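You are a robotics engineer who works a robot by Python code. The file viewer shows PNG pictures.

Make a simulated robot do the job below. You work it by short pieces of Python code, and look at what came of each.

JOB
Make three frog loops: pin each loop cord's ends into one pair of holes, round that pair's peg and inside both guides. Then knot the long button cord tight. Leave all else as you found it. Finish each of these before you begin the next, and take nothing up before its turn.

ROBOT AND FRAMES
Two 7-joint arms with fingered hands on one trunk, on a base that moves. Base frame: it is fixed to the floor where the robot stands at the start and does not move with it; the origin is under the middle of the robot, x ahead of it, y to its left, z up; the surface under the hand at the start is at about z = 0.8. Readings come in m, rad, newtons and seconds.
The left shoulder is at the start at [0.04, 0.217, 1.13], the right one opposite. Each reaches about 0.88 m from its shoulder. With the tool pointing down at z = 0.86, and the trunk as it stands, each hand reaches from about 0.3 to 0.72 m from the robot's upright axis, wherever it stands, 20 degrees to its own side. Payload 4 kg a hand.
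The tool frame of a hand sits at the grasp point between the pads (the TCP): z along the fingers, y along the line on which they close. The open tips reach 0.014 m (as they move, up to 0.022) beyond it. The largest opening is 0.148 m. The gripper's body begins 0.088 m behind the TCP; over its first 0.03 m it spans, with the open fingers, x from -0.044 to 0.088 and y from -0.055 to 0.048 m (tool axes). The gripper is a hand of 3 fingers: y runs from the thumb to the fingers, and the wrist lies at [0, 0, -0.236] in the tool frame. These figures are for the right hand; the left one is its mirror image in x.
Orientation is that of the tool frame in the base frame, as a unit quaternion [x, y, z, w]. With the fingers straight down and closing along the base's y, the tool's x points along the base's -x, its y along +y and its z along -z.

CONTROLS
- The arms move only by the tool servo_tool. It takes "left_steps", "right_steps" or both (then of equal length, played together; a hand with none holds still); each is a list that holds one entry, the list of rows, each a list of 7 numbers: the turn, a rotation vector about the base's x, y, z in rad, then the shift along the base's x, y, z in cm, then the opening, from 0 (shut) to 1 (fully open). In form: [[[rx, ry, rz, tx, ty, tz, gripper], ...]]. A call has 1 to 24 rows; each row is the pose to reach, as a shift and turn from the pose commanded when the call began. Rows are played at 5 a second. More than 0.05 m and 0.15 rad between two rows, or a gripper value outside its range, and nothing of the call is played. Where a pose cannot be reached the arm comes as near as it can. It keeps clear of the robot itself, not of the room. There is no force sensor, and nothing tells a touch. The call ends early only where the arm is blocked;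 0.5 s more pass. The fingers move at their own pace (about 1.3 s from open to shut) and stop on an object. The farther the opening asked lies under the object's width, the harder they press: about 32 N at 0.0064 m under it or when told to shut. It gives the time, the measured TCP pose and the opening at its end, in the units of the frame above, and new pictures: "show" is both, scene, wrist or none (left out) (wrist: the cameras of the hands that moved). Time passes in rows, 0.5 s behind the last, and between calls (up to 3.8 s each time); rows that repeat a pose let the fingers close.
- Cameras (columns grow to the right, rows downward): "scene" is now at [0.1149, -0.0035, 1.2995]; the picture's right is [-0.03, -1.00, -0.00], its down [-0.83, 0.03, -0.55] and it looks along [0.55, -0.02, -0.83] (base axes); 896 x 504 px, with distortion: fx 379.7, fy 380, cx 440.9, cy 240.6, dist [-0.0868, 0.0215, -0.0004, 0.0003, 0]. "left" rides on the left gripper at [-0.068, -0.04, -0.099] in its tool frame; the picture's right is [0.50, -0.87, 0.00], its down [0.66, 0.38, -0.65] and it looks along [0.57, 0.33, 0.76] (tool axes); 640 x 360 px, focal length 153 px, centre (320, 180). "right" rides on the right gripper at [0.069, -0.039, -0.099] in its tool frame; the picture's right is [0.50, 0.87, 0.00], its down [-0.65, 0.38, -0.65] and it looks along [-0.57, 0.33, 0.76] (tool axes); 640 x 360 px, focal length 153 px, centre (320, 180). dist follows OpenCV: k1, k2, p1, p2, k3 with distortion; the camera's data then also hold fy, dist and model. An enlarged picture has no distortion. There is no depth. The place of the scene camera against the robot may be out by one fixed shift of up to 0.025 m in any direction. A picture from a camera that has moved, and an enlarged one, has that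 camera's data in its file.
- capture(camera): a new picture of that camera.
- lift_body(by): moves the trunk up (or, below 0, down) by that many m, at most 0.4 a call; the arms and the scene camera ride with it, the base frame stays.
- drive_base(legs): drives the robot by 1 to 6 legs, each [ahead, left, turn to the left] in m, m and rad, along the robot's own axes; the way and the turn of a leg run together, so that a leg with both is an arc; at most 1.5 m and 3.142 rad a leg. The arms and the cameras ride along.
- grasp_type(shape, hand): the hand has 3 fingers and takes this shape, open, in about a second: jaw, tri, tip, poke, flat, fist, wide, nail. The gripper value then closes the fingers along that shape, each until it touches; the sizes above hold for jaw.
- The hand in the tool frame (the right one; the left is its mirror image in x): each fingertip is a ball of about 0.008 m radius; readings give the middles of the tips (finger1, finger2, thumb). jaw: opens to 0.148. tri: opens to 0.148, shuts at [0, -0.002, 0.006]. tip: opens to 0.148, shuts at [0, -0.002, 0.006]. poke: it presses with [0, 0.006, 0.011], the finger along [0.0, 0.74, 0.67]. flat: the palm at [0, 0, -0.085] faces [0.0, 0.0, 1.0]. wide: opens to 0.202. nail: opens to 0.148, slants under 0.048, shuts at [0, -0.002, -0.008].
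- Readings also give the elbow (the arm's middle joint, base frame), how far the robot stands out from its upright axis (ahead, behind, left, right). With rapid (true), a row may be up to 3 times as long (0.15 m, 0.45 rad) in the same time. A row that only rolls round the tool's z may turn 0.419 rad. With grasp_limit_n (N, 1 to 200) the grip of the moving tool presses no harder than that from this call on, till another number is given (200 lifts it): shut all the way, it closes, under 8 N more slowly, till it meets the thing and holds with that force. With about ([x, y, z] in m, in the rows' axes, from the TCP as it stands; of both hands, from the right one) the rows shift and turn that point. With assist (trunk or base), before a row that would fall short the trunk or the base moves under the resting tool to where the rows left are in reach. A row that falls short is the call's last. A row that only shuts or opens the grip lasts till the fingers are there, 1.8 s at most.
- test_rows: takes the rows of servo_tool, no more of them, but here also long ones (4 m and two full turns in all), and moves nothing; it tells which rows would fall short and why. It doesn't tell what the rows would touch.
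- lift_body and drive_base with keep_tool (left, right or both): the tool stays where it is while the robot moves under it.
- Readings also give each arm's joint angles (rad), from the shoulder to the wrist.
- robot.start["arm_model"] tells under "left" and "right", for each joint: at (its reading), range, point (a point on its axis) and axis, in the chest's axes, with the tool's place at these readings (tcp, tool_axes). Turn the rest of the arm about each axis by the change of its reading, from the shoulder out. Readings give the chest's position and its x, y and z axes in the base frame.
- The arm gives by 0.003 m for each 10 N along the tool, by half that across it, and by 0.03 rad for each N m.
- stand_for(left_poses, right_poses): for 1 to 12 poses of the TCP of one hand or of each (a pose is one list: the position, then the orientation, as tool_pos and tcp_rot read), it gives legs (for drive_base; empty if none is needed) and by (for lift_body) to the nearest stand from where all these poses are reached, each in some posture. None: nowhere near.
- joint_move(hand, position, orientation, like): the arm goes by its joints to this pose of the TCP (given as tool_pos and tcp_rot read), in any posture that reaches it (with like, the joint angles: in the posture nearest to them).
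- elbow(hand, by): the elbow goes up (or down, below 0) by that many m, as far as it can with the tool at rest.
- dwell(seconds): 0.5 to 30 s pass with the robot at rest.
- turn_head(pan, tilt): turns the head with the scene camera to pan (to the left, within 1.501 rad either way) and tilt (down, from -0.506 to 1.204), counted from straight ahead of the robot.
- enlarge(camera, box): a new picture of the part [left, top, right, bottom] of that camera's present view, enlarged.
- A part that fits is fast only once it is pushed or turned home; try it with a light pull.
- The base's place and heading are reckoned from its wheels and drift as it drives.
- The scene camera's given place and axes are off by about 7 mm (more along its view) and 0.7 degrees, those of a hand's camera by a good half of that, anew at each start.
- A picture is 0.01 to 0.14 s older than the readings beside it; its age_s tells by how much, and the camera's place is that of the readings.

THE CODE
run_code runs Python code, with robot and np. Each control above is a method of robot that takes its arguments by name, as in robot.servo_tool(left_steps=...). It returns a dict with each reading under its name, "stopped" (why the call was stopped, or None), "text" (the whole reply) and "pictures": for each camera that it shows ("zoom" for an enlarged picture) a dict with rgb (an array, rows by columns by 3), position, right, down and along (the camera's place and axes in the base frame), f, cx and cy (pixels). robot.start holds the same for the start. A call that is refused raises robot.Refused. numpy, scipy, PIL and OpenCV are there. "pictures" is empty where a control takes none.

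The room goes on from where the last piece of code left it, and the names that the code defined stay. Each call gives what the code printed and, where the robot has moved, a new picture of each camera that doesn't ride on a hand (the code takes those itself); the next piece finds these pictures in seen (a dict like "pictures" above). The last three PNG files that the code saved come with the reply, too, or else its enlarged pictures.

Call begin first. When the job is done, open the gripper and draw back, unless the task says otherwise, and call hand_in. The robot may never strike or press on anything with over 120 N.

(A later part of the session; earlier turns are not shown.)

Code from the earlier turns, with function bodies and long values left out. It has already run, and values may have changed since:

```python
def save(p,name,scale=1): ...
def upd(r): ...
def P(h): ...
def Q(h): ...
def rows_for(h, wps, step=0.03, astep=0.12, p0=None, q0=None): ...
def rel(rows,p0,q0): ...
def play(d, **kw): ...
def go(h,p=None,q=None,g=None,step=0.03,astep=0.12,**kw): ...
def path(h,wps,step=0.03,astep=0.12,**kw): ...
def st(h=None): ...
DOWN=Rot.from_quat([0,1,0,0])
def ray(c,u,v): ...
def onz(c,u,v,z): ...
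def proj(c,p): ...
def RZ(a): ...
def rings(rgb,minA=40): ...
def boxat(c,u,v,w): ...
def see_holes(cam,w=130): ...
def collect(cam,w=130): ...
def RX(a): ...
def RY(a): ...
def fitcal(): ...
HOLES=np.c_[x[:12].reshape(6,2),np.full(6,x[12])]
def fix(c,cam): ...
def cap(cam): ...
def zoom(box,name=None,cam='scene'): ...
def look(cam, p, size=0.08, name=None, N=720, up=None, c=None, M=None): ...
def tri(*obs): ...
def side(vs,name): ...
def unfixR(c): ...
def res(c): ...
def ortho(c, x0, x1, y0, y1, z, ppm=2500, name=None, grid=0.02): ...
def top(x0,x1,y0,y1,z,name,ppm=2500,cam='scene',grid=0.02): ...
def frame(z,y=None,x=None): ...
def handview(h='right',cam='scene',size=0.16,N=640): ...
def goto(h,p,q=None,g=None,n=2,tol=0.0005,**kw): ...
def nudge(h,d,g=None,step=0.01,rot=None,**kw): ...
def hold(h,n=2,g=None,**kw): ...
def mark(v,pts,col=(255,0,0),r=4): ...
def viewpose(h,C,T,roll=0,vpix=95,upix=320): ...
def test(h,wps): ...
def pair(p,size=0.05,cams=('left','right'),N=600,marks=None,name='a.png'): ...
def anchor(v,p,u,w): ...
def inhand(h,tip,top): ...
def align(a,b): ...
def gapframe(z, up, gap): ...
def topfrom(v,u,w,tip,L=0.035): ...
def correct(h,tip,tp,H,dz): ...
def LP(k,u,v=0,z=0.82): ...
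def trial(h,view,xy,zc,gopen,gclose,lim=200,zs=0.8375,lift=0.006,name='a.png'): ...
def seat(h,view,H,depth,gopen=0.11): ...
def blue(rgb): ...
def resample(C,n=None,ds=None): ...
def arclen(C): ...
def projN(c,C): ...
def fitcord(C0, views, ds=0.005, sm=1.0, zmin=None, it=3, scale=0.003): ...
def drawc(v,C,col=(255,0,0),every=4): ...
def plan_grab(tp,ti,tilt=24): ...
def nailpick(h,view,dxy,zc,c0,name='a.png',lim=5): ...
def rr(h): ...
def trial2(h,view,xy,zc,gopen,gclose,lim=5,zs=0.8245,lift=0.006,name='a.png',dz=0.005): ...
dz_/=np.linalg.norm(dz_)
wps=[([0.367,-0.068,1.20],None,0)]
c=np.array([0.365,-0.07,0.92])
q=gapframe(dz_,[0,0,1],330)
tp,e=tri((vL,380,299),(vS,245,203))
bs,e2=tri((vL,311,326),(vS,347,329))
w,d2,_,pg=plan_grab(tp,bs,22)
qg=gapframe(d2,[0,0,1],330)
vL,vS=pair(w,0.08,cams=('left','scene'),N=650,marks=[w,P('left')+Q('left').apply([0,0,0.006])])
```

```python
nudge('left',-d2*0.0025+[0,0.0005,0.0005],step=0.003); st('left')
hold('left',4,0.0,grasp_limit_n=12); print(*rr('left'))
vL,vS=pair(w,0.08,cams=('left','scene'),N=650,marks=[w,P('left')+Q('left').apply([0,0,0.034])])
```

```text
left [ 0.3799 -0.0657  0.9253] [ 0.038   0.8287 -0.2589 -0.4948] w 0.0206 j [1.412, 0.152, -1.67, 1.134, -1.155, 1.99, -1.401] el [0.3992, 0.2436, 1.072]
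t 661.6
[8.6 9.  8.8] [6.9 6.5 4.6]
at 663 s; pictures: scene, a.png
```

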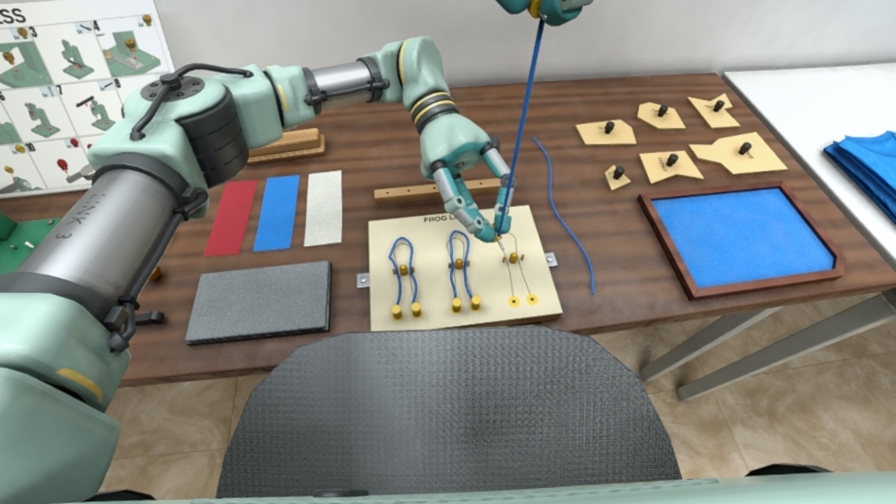

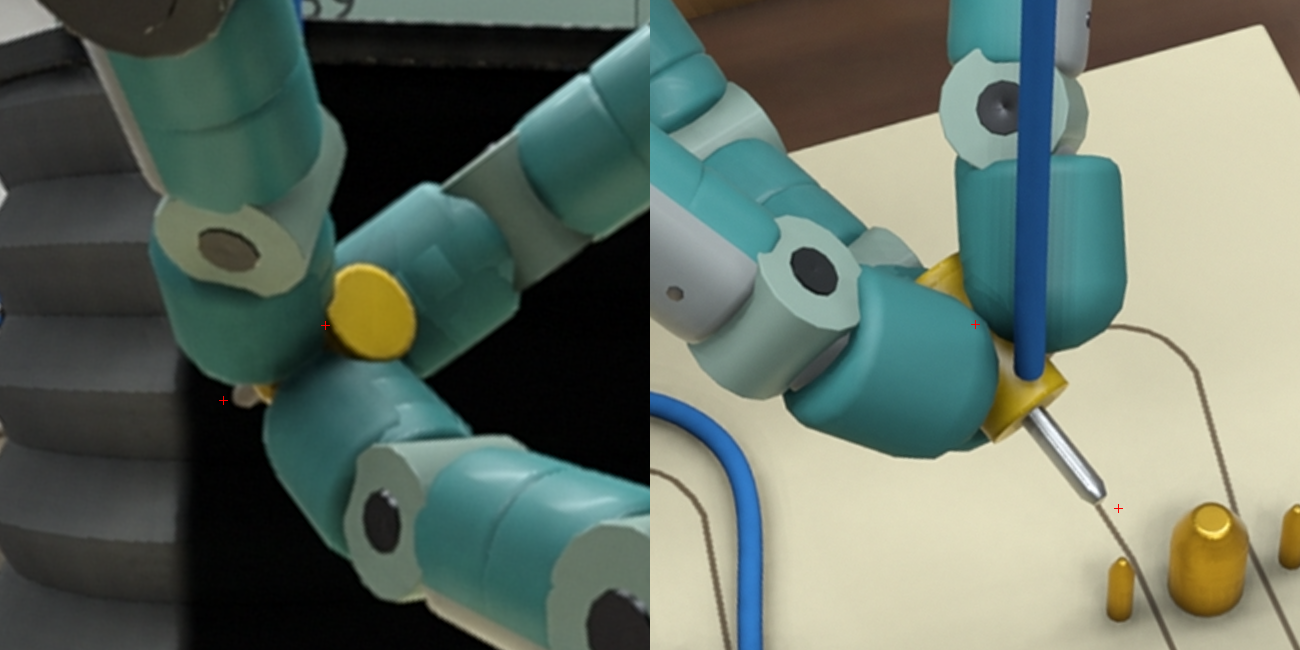

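```python
path('right',[([0.39,-0.17,1.13],None,0),([0.42,-0.23,1.02],None,0)],step=0.012)
wl=[([0.375,-0.08,0.925],RZ(35)*DOWN,0)]
print(test('left',wl+[([0.35,-0.095,0.90],RZ(155)*DOWN,0)])[:100])
path('left',wl,step=0.01,astep=0.08)
wr=[([0.50,-0.20,0.95],RZ(10)*DOWN,0),([0.545,-0.10,0.89],RZ(-35)*DOWN,0)]
print(test('right',wr)[:100])
rl=rows_for('left',[([0.36,-0.095,0.905],RZ(155)*DOWN,0,24)]); rr_=rows_for('right',[wr[0]+(12,),wr[1]+(12,)])
play({'left':rl,'right':rr_}); st()
vR,vS=pair(P('right')-[0,0,0.02],0.12,cams=('right','scene'),N=600)
```

```text
every row is in reach
left fingertips at the last pose, as now bent (base frame): [[0.343, -0.094, 0
every row is in reach
right fingertips at the last pose, as now bent (base frame): [[0.539, -0.09, 0
left [ 0.3613 -0.0964  0.9071] [ 0.9768 -0.214   0.001   0.    ] w 0.0043 j [1.871, -0.047, -1.824, 1.84, -1.772, 1.475, 2.524] el [0.3865, 0.1702, 1.2266]
right [ 0.546  -0.0975  0.8886] [0.3    0.9539 0.001  0.    ] w 0.0094 j [1.415, 0.382, -1.311, 1.504, -2.506, 2.19, 2.496] el [0.3848, -0.3285, 1.0819]
t 679.4
at 679 s; pictures: scene, a.png
```

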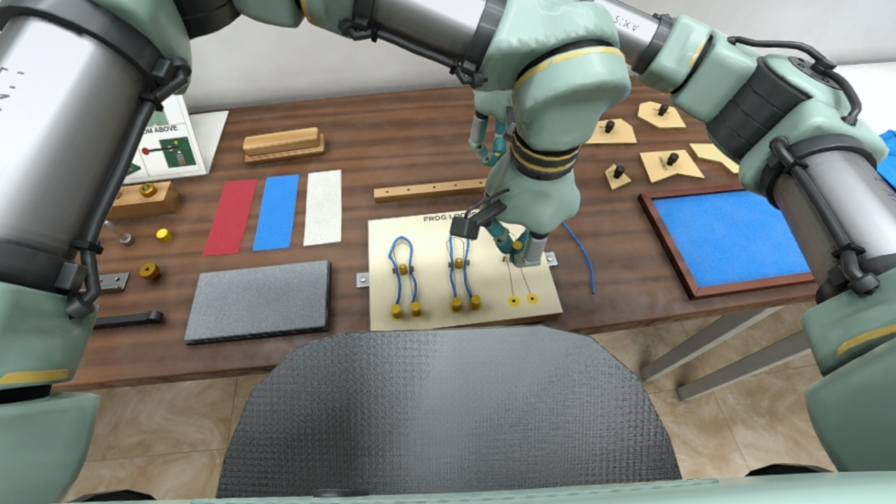

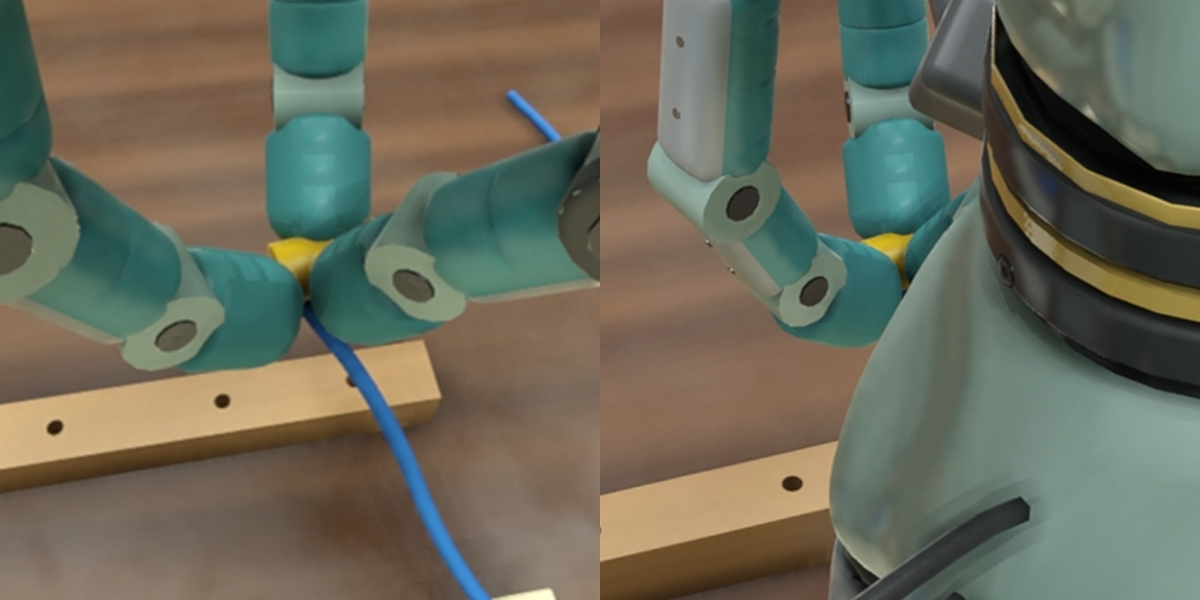

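```python
goto('right',[0.5505,-0.088,0.845],RZ(-35)*DOWN,n=1,step=0.008)
nudge('right',[0,0,0.8315-P('right')[2]],step=0.003); st('right')
v0=look('right',[0.552,-0.088,0.82],0.1,N=600)
hold('right',5,0.17)
nudge('right',[0,0,0.04],step=0.006)
v1=look('right',[0.552,-0.088,0.82],0.1,N=600)
side([v0,v1],'a.png')
```

```text
right [ 0.5501 -0.0886  0.8339] [ 0.3     0.9539 -0.003   0.    ] w 0.0086 j [1.318, 0.347, -1.325, 1.449, -2.55, 2.098, 2.52] el [0.3831, -0.3136, 1.0465]
t 683.4
at 687 s; pictures: scene, a.png
```

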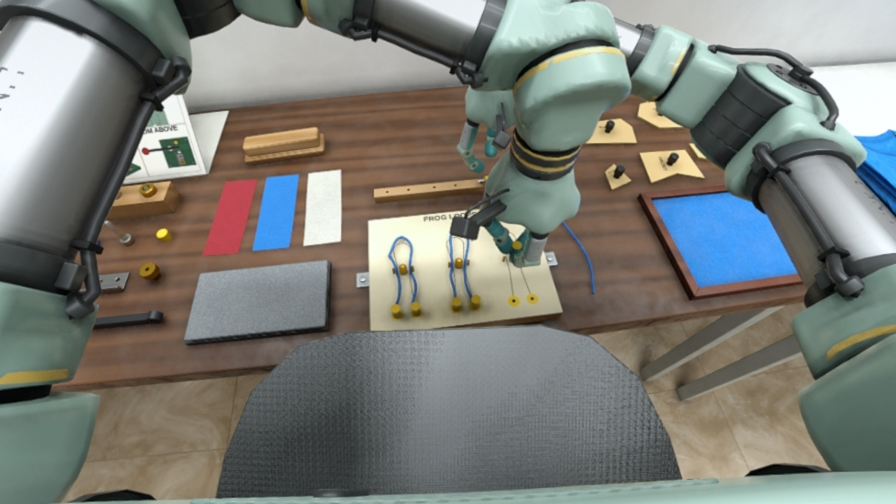

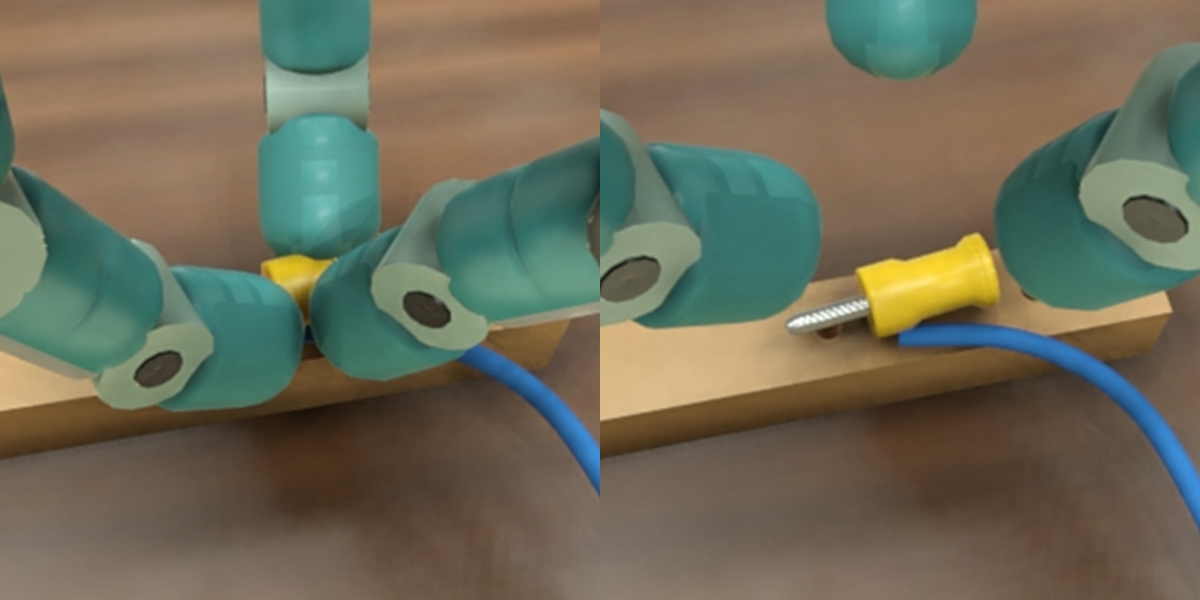

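```python
H=HOLES[4]; qa=RZ(155)*DOWN
go('right',[0.52,-0.22,0.95],RZ(0)*DOWN,0.1); hold('right',2,0.0,grasp_limit_n=10)
pR,qR=viewpose('right',[0.39,-0.345,0.885],H+[0,0,.01],10)
print(pR,test('right',[(pR+[0,-0.03,.06],qR,0),(pR,qR,0)])[:80])
path('right',[(pR+[0.02,-0.03,.06],qR,0),(pR,qR,0)]); st('right')
go('left',H+[0.005,0,0.06],qa,step=0.008)
goto('left',H+[0,0,0.040],qa,step=0.008,n=1); st('left')
vR,vL=pair(H+[0,0,0.02],0.06,cams=('right','left'),marks=[H,P('left')])
```

```text
[ 0.37   -0.2306  0.9117] every row is in reach
right fingertips at the last pose, as now bent (base frame
right [ 0.3748 -0.2306  0.9125] [-0.4572  0.7034  0.5223  0.1531] w 0.0 j [0.808, 1.161, -0.92, 1.754, -1.208, 1.639, 0.288] el [0.1738, -0.5439, 1.0245]
t 694.1
left [ 0.3272 -0.0998  0.8607] [ 0.9764 -0.2161  0.      0.004 ] w 0.004 j [1.785, -0.087, -1.869, 1.925, -1.881, 1.415, 2.697] el [0.3973, 0.1549, 1.1939]
t 697.3
at 697 s; pictures: scene, a.png
```

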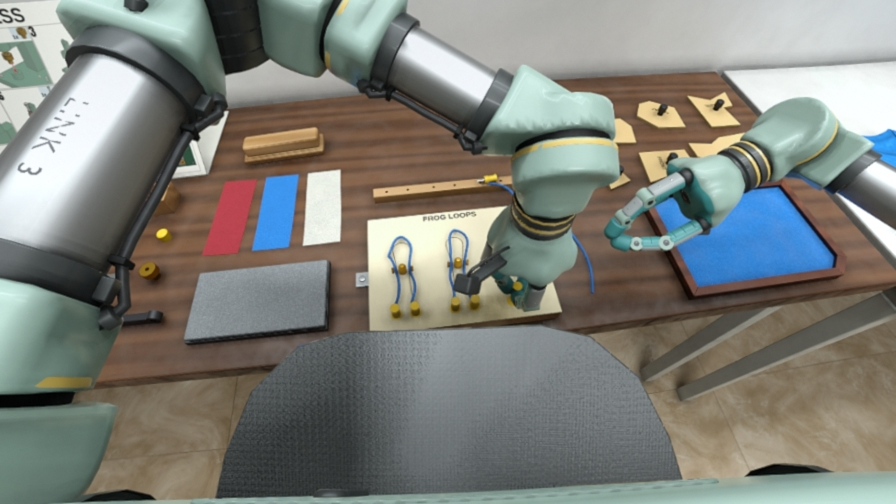

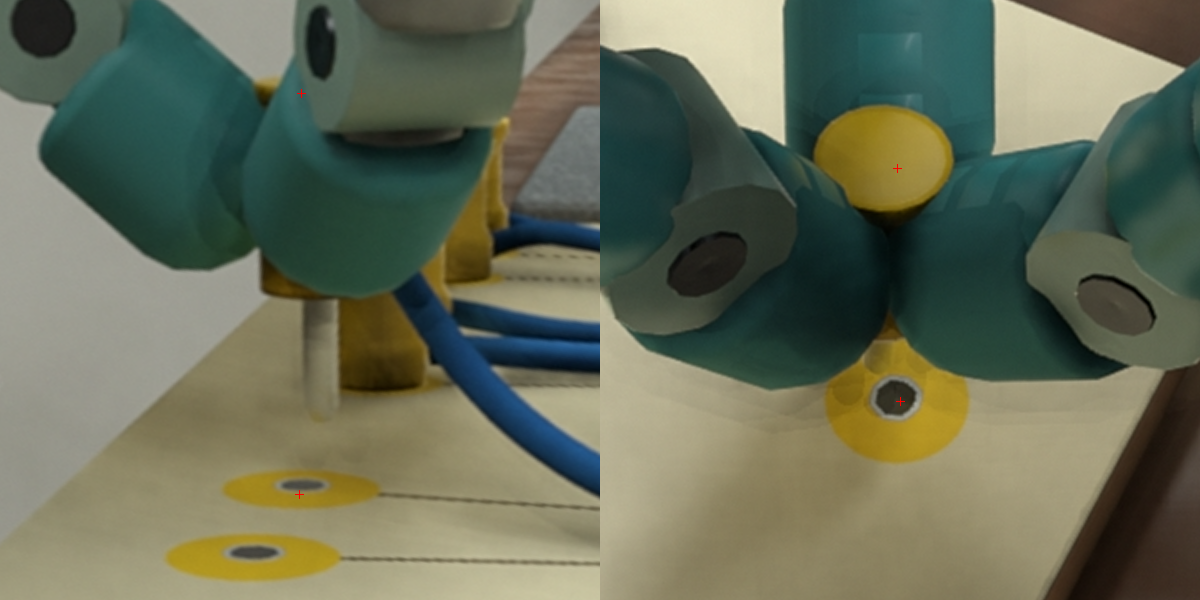

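```python
a1=anchor(vR,H,302,485); a2=anchor(vL,H,295,397)
tip,e=tri((a1,323,420),(a2,282,364)); print(tip-H,e)
tp=topfrom(a2,284,157,tip); print(tp-tip)
correct('left',tip,tp,H,0.0022)
vR,vL=pair(H+[0,0,0.02],0.06,cams=('right','left'))
```

```text
[0.0016 0.0007 0.0066] [0.4, 0.4]
[-0.001  -0.0001  0.035 ]
turn 1.7 shift [-0.0006 -0.0006 -0.0044]
at 698 s; pictures: scene, a.png
```

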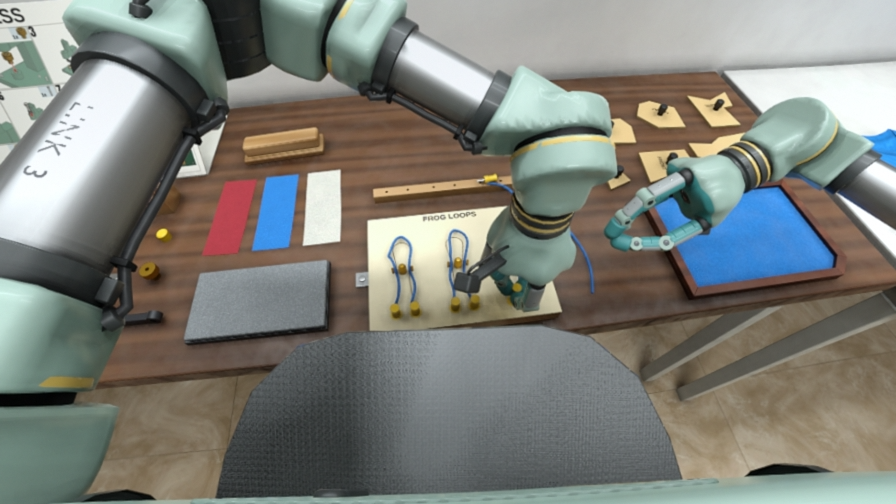

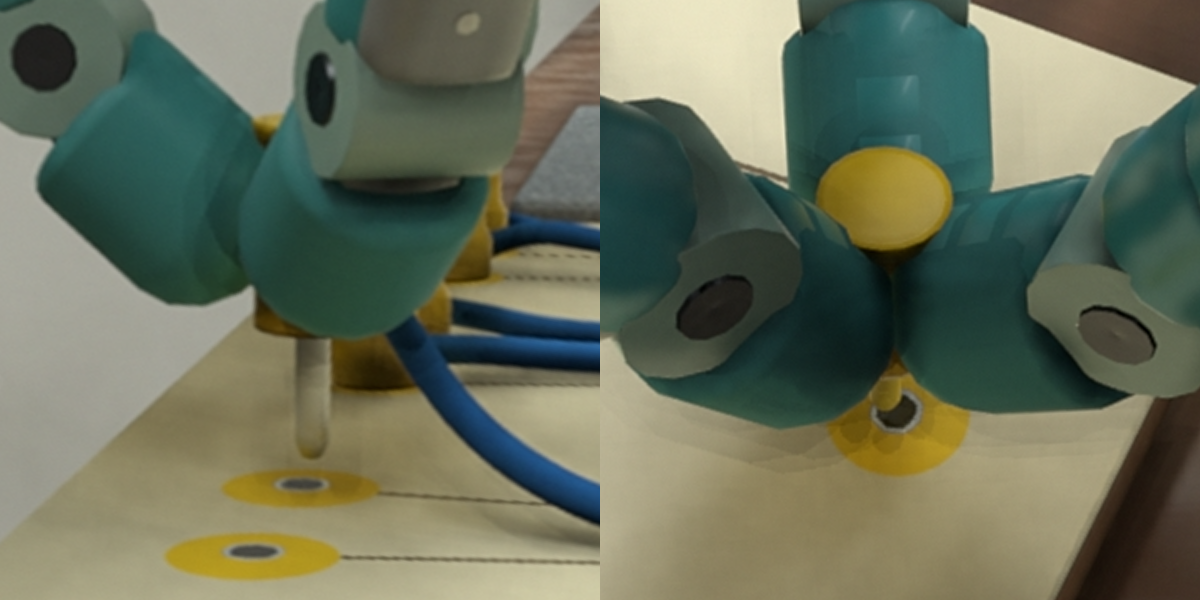

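```python
a1=anchor(vR,H,302,484); a2=anchor(vL,H,296,410)
tip,e=tri((a1,311,457),(a2,284,400)); d=tip-H; print(d,e)
nudge('left',[-d[0],-d[1],-0.0005])
nudge('left',[0,0,-0.0065],step=0.002); st('left')
vR,vL=pair(H+[0,0,0.02],0.06,cams=('right','left'))
```

```text
[0.0008 0.0009 0.0027] [0.1, 0.1]
left [ 0.3255 -0.1018  0.8503] [ 0.9765 -0.2149 -0.013   0.005 ] w 0.0041 j [1.758, -0.091, -1.881, 1.906, -1.878, 1.407, 2.683] el [0.3959, 0.1545, 1.1868]
t 700.0
at 700 s; pictures: scene, a.png
```

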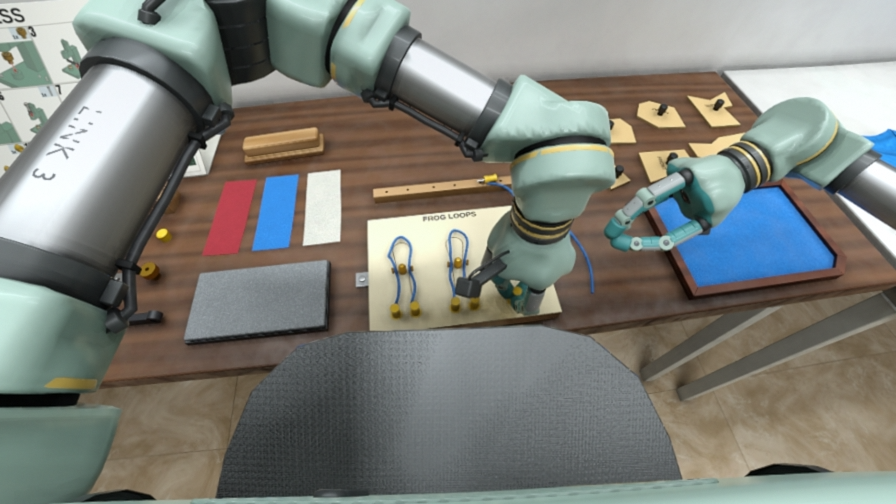

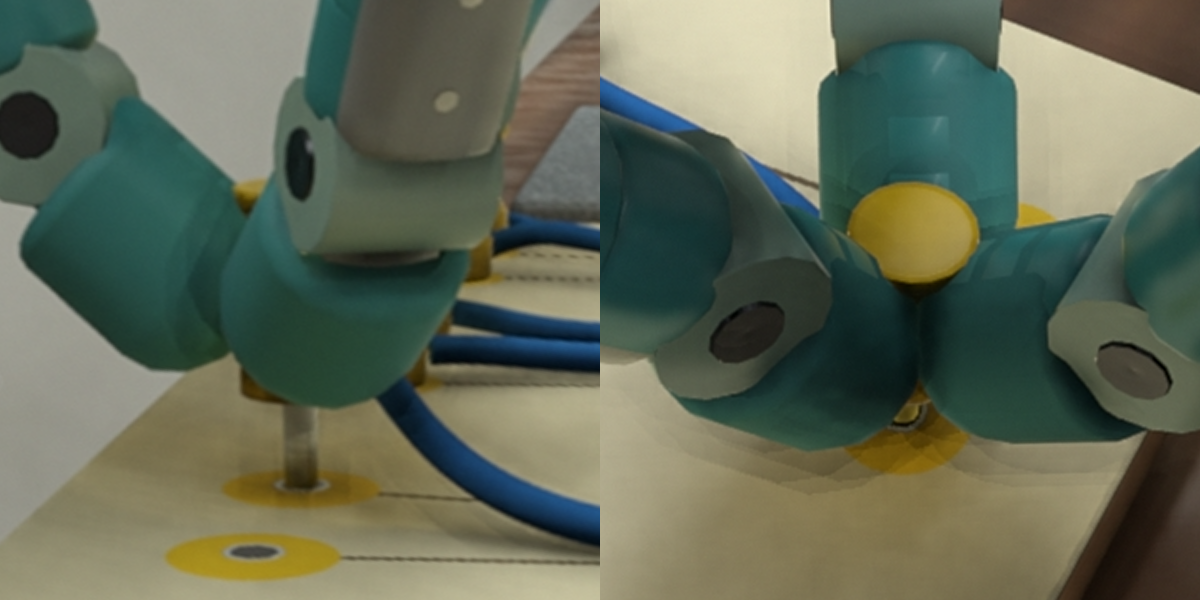

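```python
seat('left','right',H,0.0125,gopen=0.11)
go('right',P('right')+[0.02,-0.06,0.05])
go('left',[0.46,-0.07,0.90],RZ(100)*DOWN,0.5)
c0=[0.50,-0.11,0.82]
vL=look('left',c0,0.16,N=650)
go('left',[0.45,0.05,0.93],RZ(100)*DOWN,0.5)
vS=look('scene',c0,0.16,N=650)
side([vL,vS],'c.png')
zS=top(0.29,0.60,-0.24,0.0,0.82,'a.png',ppm=2800)
```

```text
0.8381 0.8384 0.8383 0.8416
at 714 s; pictures: scene, b.png, c.png, a.png
```

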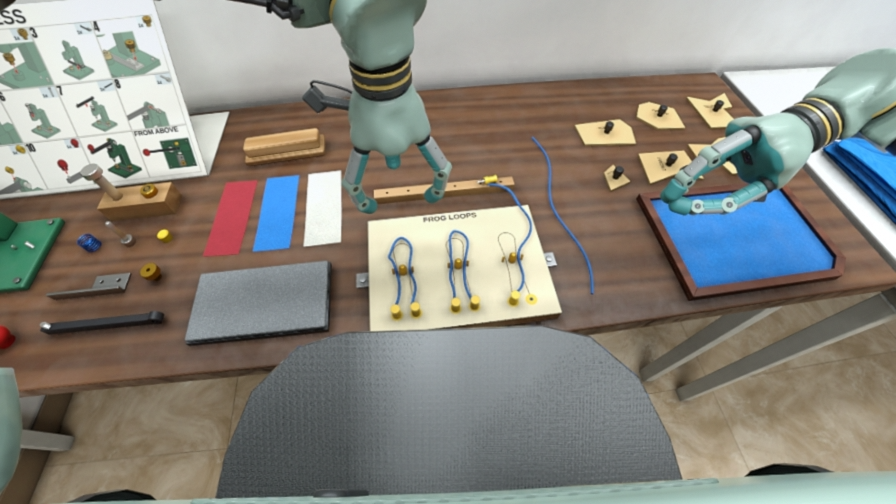

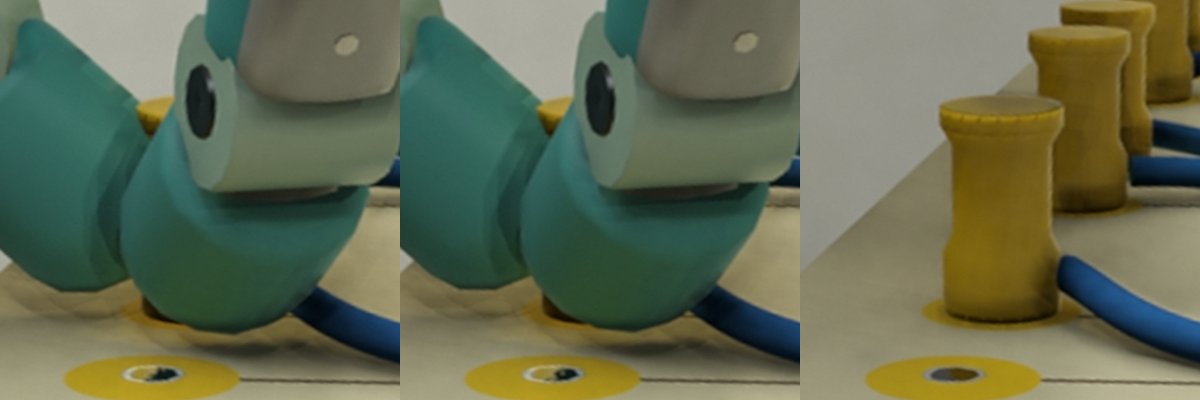

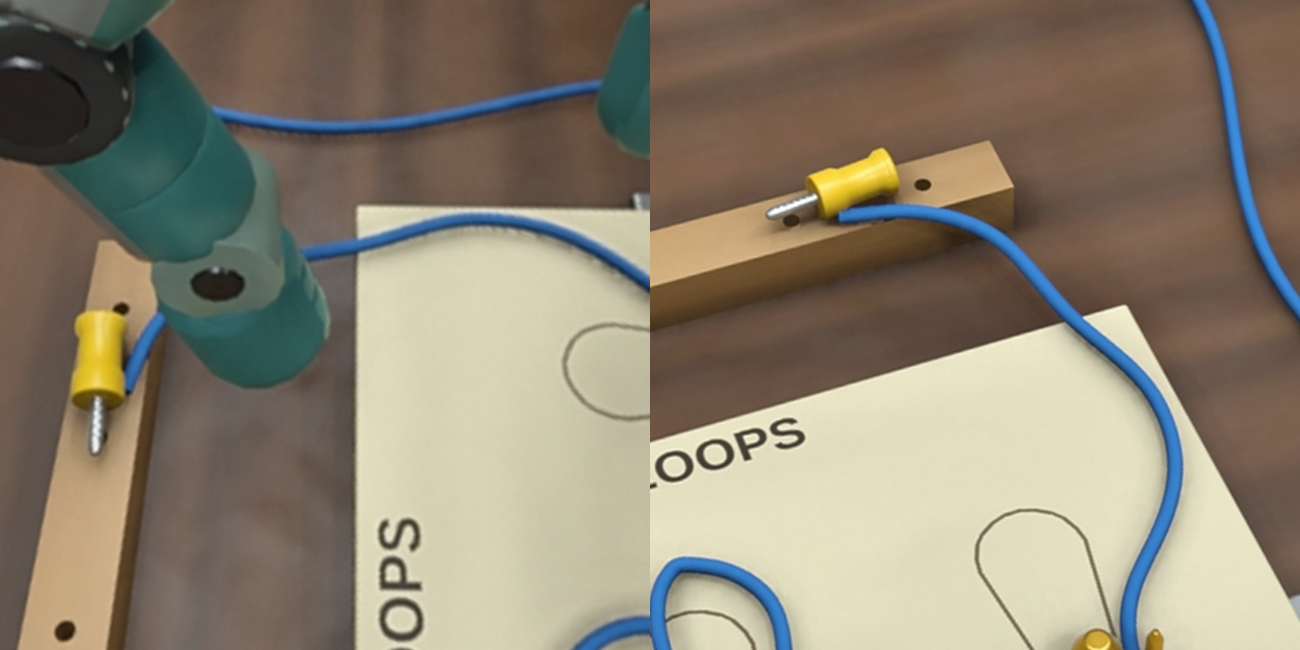

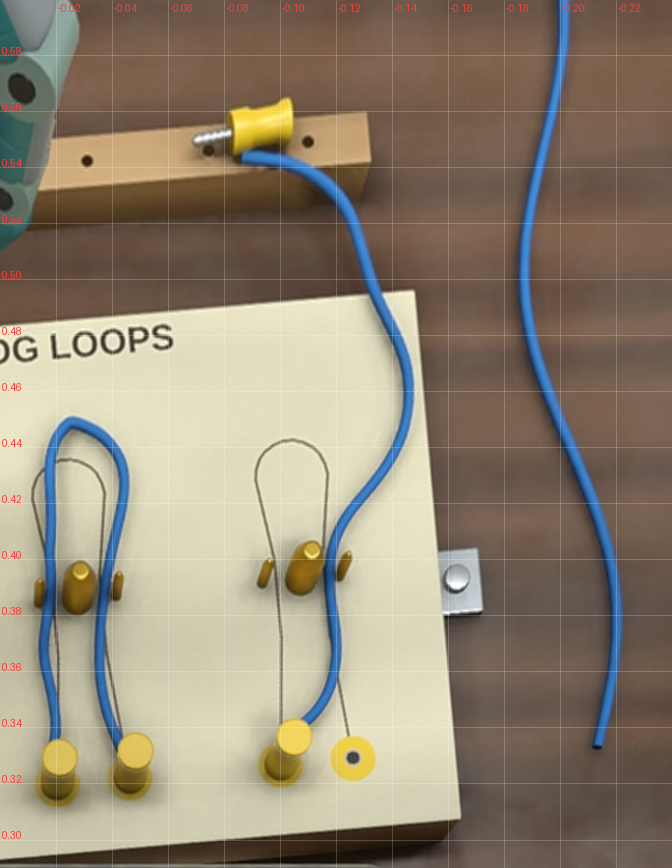

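```python
C0=[[0.543,-0.088,0.818],[0.539,-0.11,0.819],[0.521,-0.126,0.821],[0.495,-0.133,0.823],[0.465,-0.145,0.823]]
C=fitcord(C0,[vL,vS]); print(np.c_[np.arange(len(C)),C][6:16])
pc_=C[10]; t=C[11]-C[9]; t/=np.linalg.norm(t); n=np.array([t[1],-t[0],0]); n/=np.linalg.norm(n); print(pc_,n)
ang=np.degrees(np.arctan2(n[1],n[0])); qg=RZ(ang-30)*DOWN; pg=pc_-n*0.002
print(ang,test('left',[([pg[0],pg[1],0.88],qg,0.13),([pg[0],pg[1],0.83],qg,0.13)])[:80])
go('left',[pg[0],pg[1],0.885],qg,0.125)
goto('left',[pg[0],pg[1],0.855],qg,0.125,n=1,step=0.015)
nudge('left',[0,0,pc_[2]+0.0105-P('left')[2]],step=0.005); st('left')
v1=look('left',pc_,0.08,N=500)
hold('left',5,0.0,grasp_limit_n=5); print(*rr('left'))
nudge('left',[0,0,0.02],step=0.005)
v2=look('right',pc_,0.14,N=500)
side([v1,v2],'a.png')
```

```text
[[ 6.      0.5338 -0.1156  0.8209]
 [ 7.      0.5298 -0.1183  0.8221]
 [ 8.      0.5255 -0.1208  0.8231]
 [ 9.      0.521  -0.1229  0.824 ]
 [10.      0.5164 -0.1247  0.8246]
 [11.      0.5116 -0.1262  0.8251]
 [12.      0.5067 -0.1273  0.8254]
 [13.      0.5018 -0.1286  0.8256]
 [14.      0.497  -0.1301  0.8256]
 [15.      0.4923 -0.1318  0.8256]]
[ 0.5164 -0.1247  0.8246] [-0.3238  0.9461  0.    ]
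108.89155962023814 every row is in reach
left fingertips at the last pose, as now bent (base frame)
left [ 0.5162 -0.1255  0.8349] [-0.6358  0.7718 -0.001  -0.002 ] w 0.02 j [1.691, -0.204, -2.012, 1.086, -1.646, 1.442, 0.595] el [0.3909, 0.1181, 1.1581]
t 718.9
[6.8 7.  7.3] [9.2 9.  7.9]
at 723 s; pictures: scene, a.png
```

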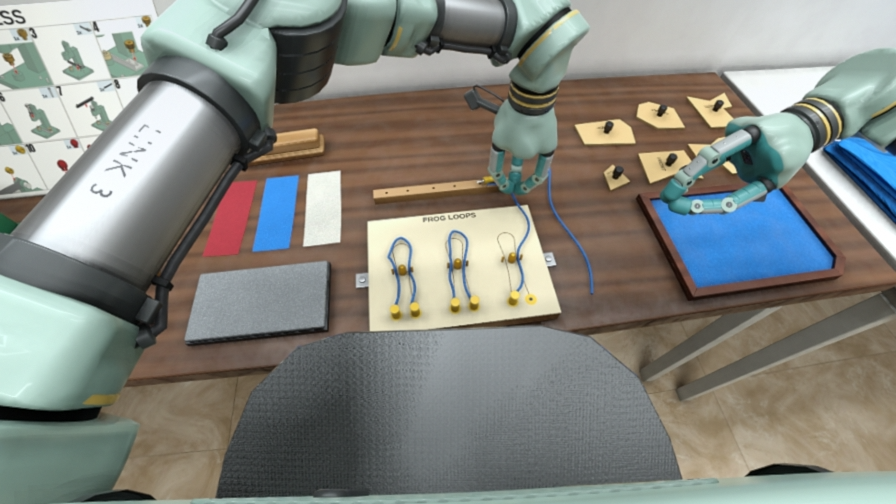

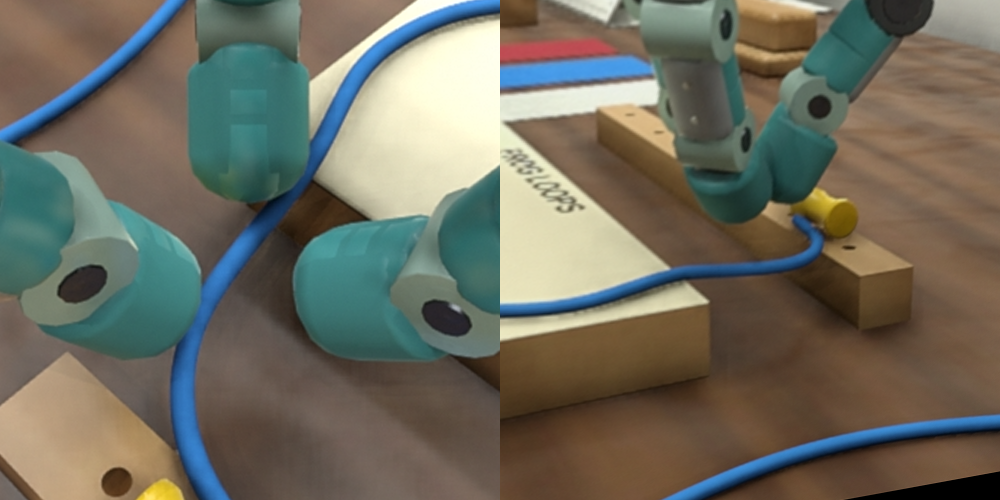

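```python
hold('left',3,0.125)
nudge('left',[-0.0,0.0,0.02],step=0.01)
vR=look('right',pc_,0.12,N=600); vL=look('left',pc_,0.12,N=600)
C=fitcord(C0,[vR,vL]); print(np.c_[np.arange(len(C)),C][6:16]); side([drawc(vR,C),drawc(vL,C)],'b.png')
```

```text
[[ 6.      0.5379 -0.1181  0.8185]
 [ 7.      0.5342 -0.1214  0.8187]
 [ 8.      0.5299 -0.1239  0.819 ]
 [ 9.      0.5254 -0.1258  0.8194]
 [10.      0.5206 -0.1271  0.8199]
 [11.      0.5158 -0.1281  0.8205]
 [12.      0.511  -0.1289  0.821 ]
 [13.      0.5061 -0.1296  0.8217]
 [14.      0.5014 -0.1306  0.8225]
 [15.      0.4968 -0.1323  0.8234]]
at 727 s; pictures: scene, b.png
```

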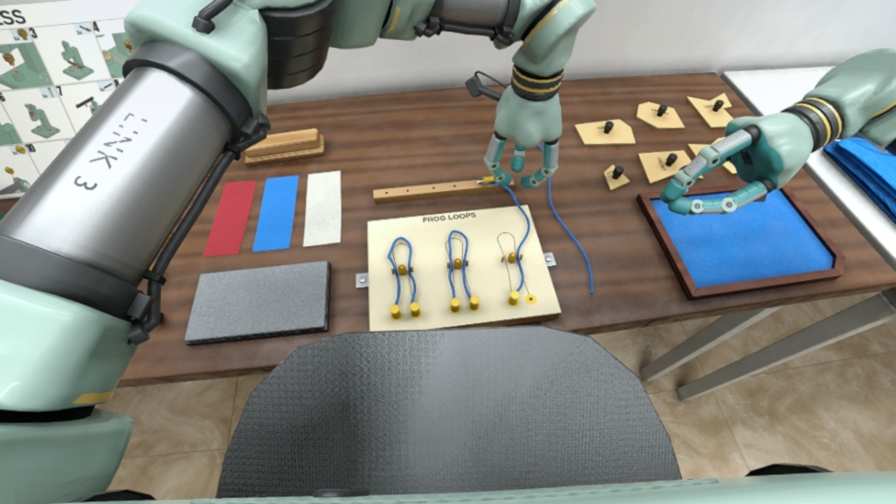

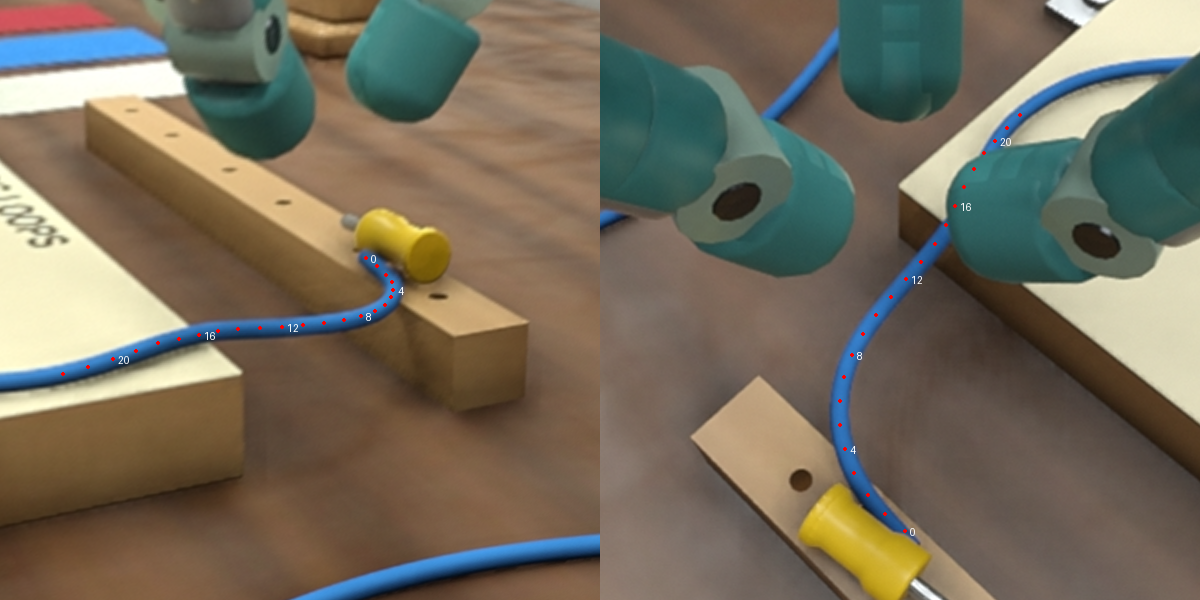

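```python
pc_=C[10]; qg=RZ(76)*DOWN; pg=pc_+np.array([0.0003,-0.003,0])
goto('left',[pg[0],pg[1],0.852],qg,0.125,n=1,step=0.015)
nudge('left',[0,0,0.8285-P('left')[2]],step=0.005); st('left')
v0=look('right',pc_,0.1,N=420); v1=look('left',pc_,0.08,N=420)
hold('left',5,0.0,grasp_limit_n=5); print(*rr('left'))
nudge('left',[0,0,0.02],step=0.005)
v2=look('right',pc_,0.12,N=420)
side([v0,v1,v2],'a.png')
```

```text
left [ 0.5213 -0.1282  0.8284] [-0.617  0.787  0.002  0.001] w 0.0192 j [1.672, -0.234, -2.025, 1.026, -1.644, 1.45, 0.517] el [0.3867, 0.1059, 1.1512]
t 730.5
[8.8 6.  7. ] [8.5 8.7 7.2]
at 733 s; pictures: scene, a.png
```

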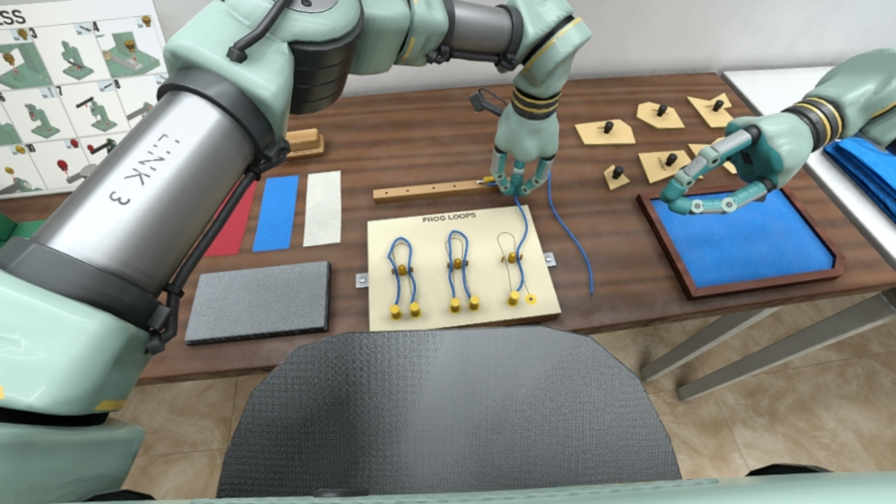

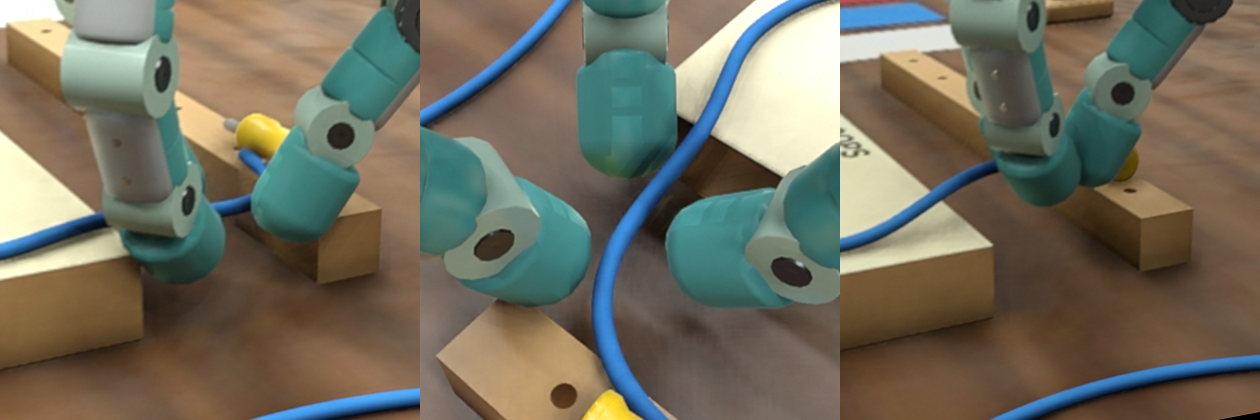

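```python
path('left',[([0.518,-0.108,0.868],None,0),([0.50,-0.098,0.912],None,0),([0.458,-0.092,0.968],RZ(70)*DOWN,0)],step=0.006); st('left')
hold('right',2,0.3)
q=gapframe([0.0,0.9,-0.42],[0,0,1],210); p=np.array([0.455,-0.19,0.94])
go('right',p,q,0.3); st('right'); robot.dwell(seconds=1.5)
vR,vS=pair([0.458,-0.092,0.905],0.10,cams=('right','scene'),N=650)
```

```text
left [ 0.4598 -0.0896  0.9697] [-0.5728  0.8197 -0.002  -0.002 ] w 0.0 j [1.979, -0.031, -1.883, 1.478, -1.574, 1.552, 0.579] el [0.3773, 0.1771, 1.2681]
t 740.1
right [ 0.4559 -0.1906  0.9388] [ 0.7313 -0.4222 -0.2691 -0.4632] w 0.0438 j [0.798, 1.033, -0.747, 1.763, -1.318, 1.4, -0.499] el [0.2003, -0.5199, 1.0031]
t 744.1
at 746 s; pictures: scene, a.png
```

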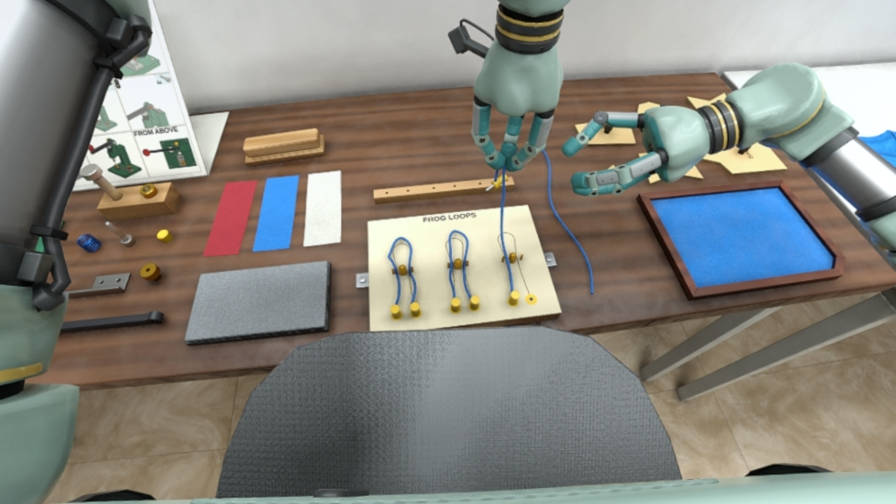

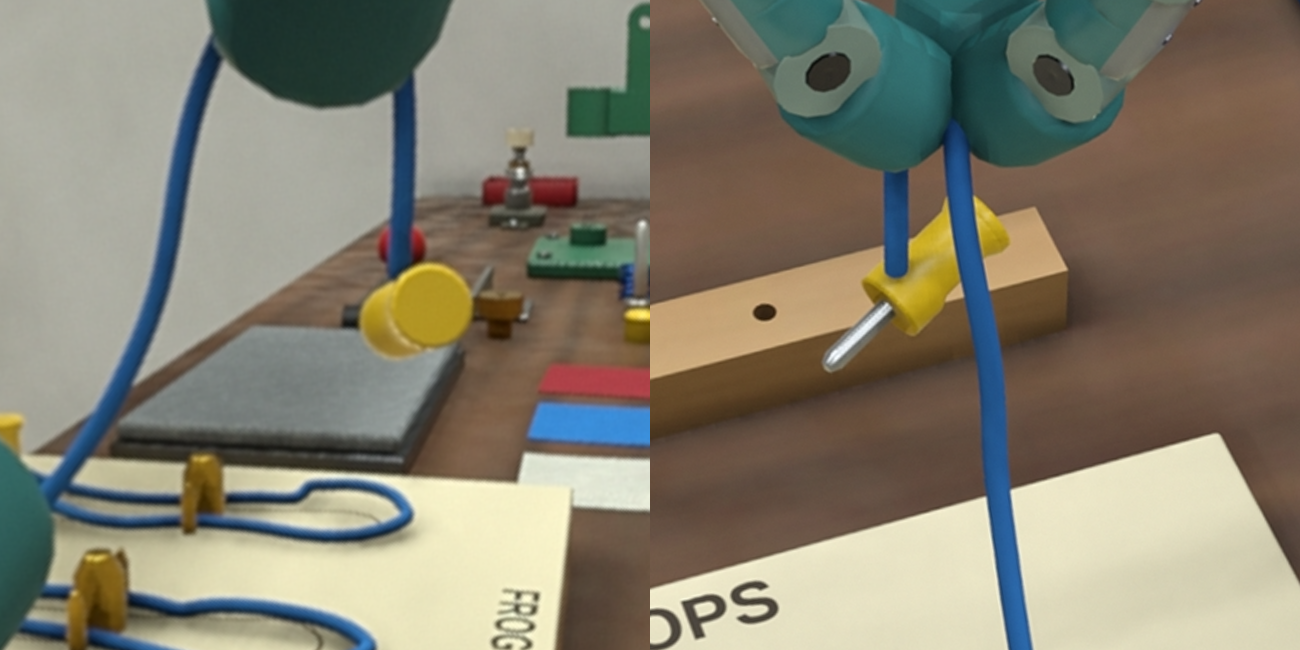

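```python
tp,e=tri((vR,437,305),(vS,343,221)); bs,e2=tri((vR,394,322),(vS,241,307)); print(tp,e,bs,e2,np.linalg.norm(tp-bs))
w,d2,qg,pg=plan_grab(tp,bs,18)
print(test('right',[(pg-d2*0.05,qg,0.14),(pg,qg,0.14)])[:100])
go('right',pg-d2*0.06,qg,0.14,step=0.02)
goto('right',pg-d2*0.03,qg,0.14,step=0.015,n=1); st('right')
nudge('right',pg-d2*0.002-P('right'),step=0.005); st('right')
vR,vS=pair(w,0.08,cams=('right','scene'),N=650,marks=[w,P('right')+Q('right').apply([0,0,0.006])])
```

```text
[ 0.4761 -0.0991  0.9095] [1.1, 1.1] [ 0.4661 -0.0806  0.9038] [0.1, 0.1] 0.02183286264038041
axis [-0.4617  0.8484 -0.259 ]
every row is in reach
right fingertips at the last pose, as now bent (base frame): [[0.477, -0.102, 
right [ 0.4884 -0.1227  0.9176] [ 0.7777 -0.2219 -0.4119 -0.4199] w 0.0207 j [1.096, 0.614, -1.061, 1.134, -1.436, 2.037, -1.203] el [0.3242, -0.4063, 0.9969]
t 749.1
right [ 0.4775 -0.1005  0.9091] [ 0.7779 -0.221  -0.4119 -0.4199] w 0.0207 j [1.049, 0.604, -1.031, 1.22, -1.421, 1.946, -1.11] el [0.3232, -0.4019, 0.9862]
t 750.9
at 751 s; pictures: scene, a.png
```

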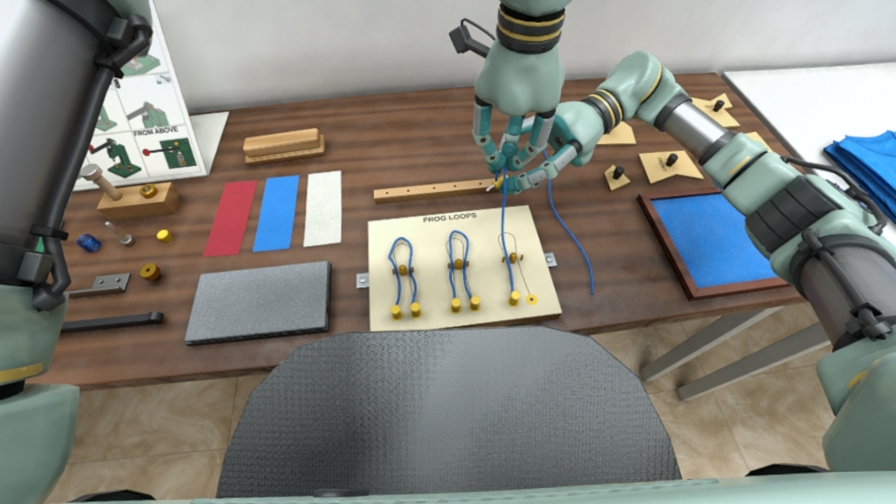

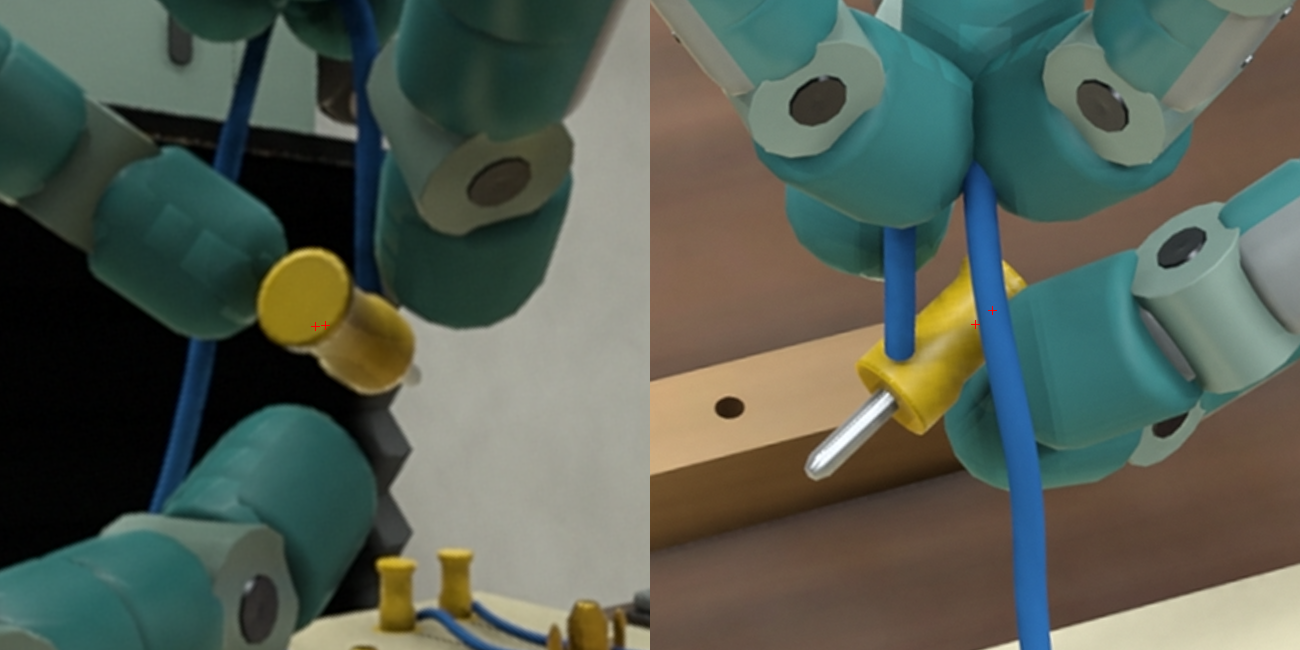

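```python
nudge('right',d2*0.0025)
hold('right',4,0.0,grasp_limit_n=12); st('right'); print(*rr('right'))
v1=look('right',w,0.08,N=500)
path('left',[([0.448,-0.075,0.955],None,0),([0.44,-0.066,0.942],None,0)],step=0.006)
hold('left',4,0.14)
nudge('left',[-0.01,0.03,0.05],step=0.015)
v2=look('scene',[0.42,-0.09,0.85],0.2,N=500)
side([v1,v2],'a.png')
```

```text
right [ 0.4753 -0.0975  0.9105] [ 0.7779 -0.221  -0.4119 -0.4199] w 0.0037 j [1.044, 0.604, -1.028, 1.232, -1.419, 1.934, -1.096] el [0.3176, -0.4048, 0.9874]
t 753.5
[8.8 9.7 8.3] [5.2 6.4 4.9]
at 759 s; pictures: scene, a.png
```

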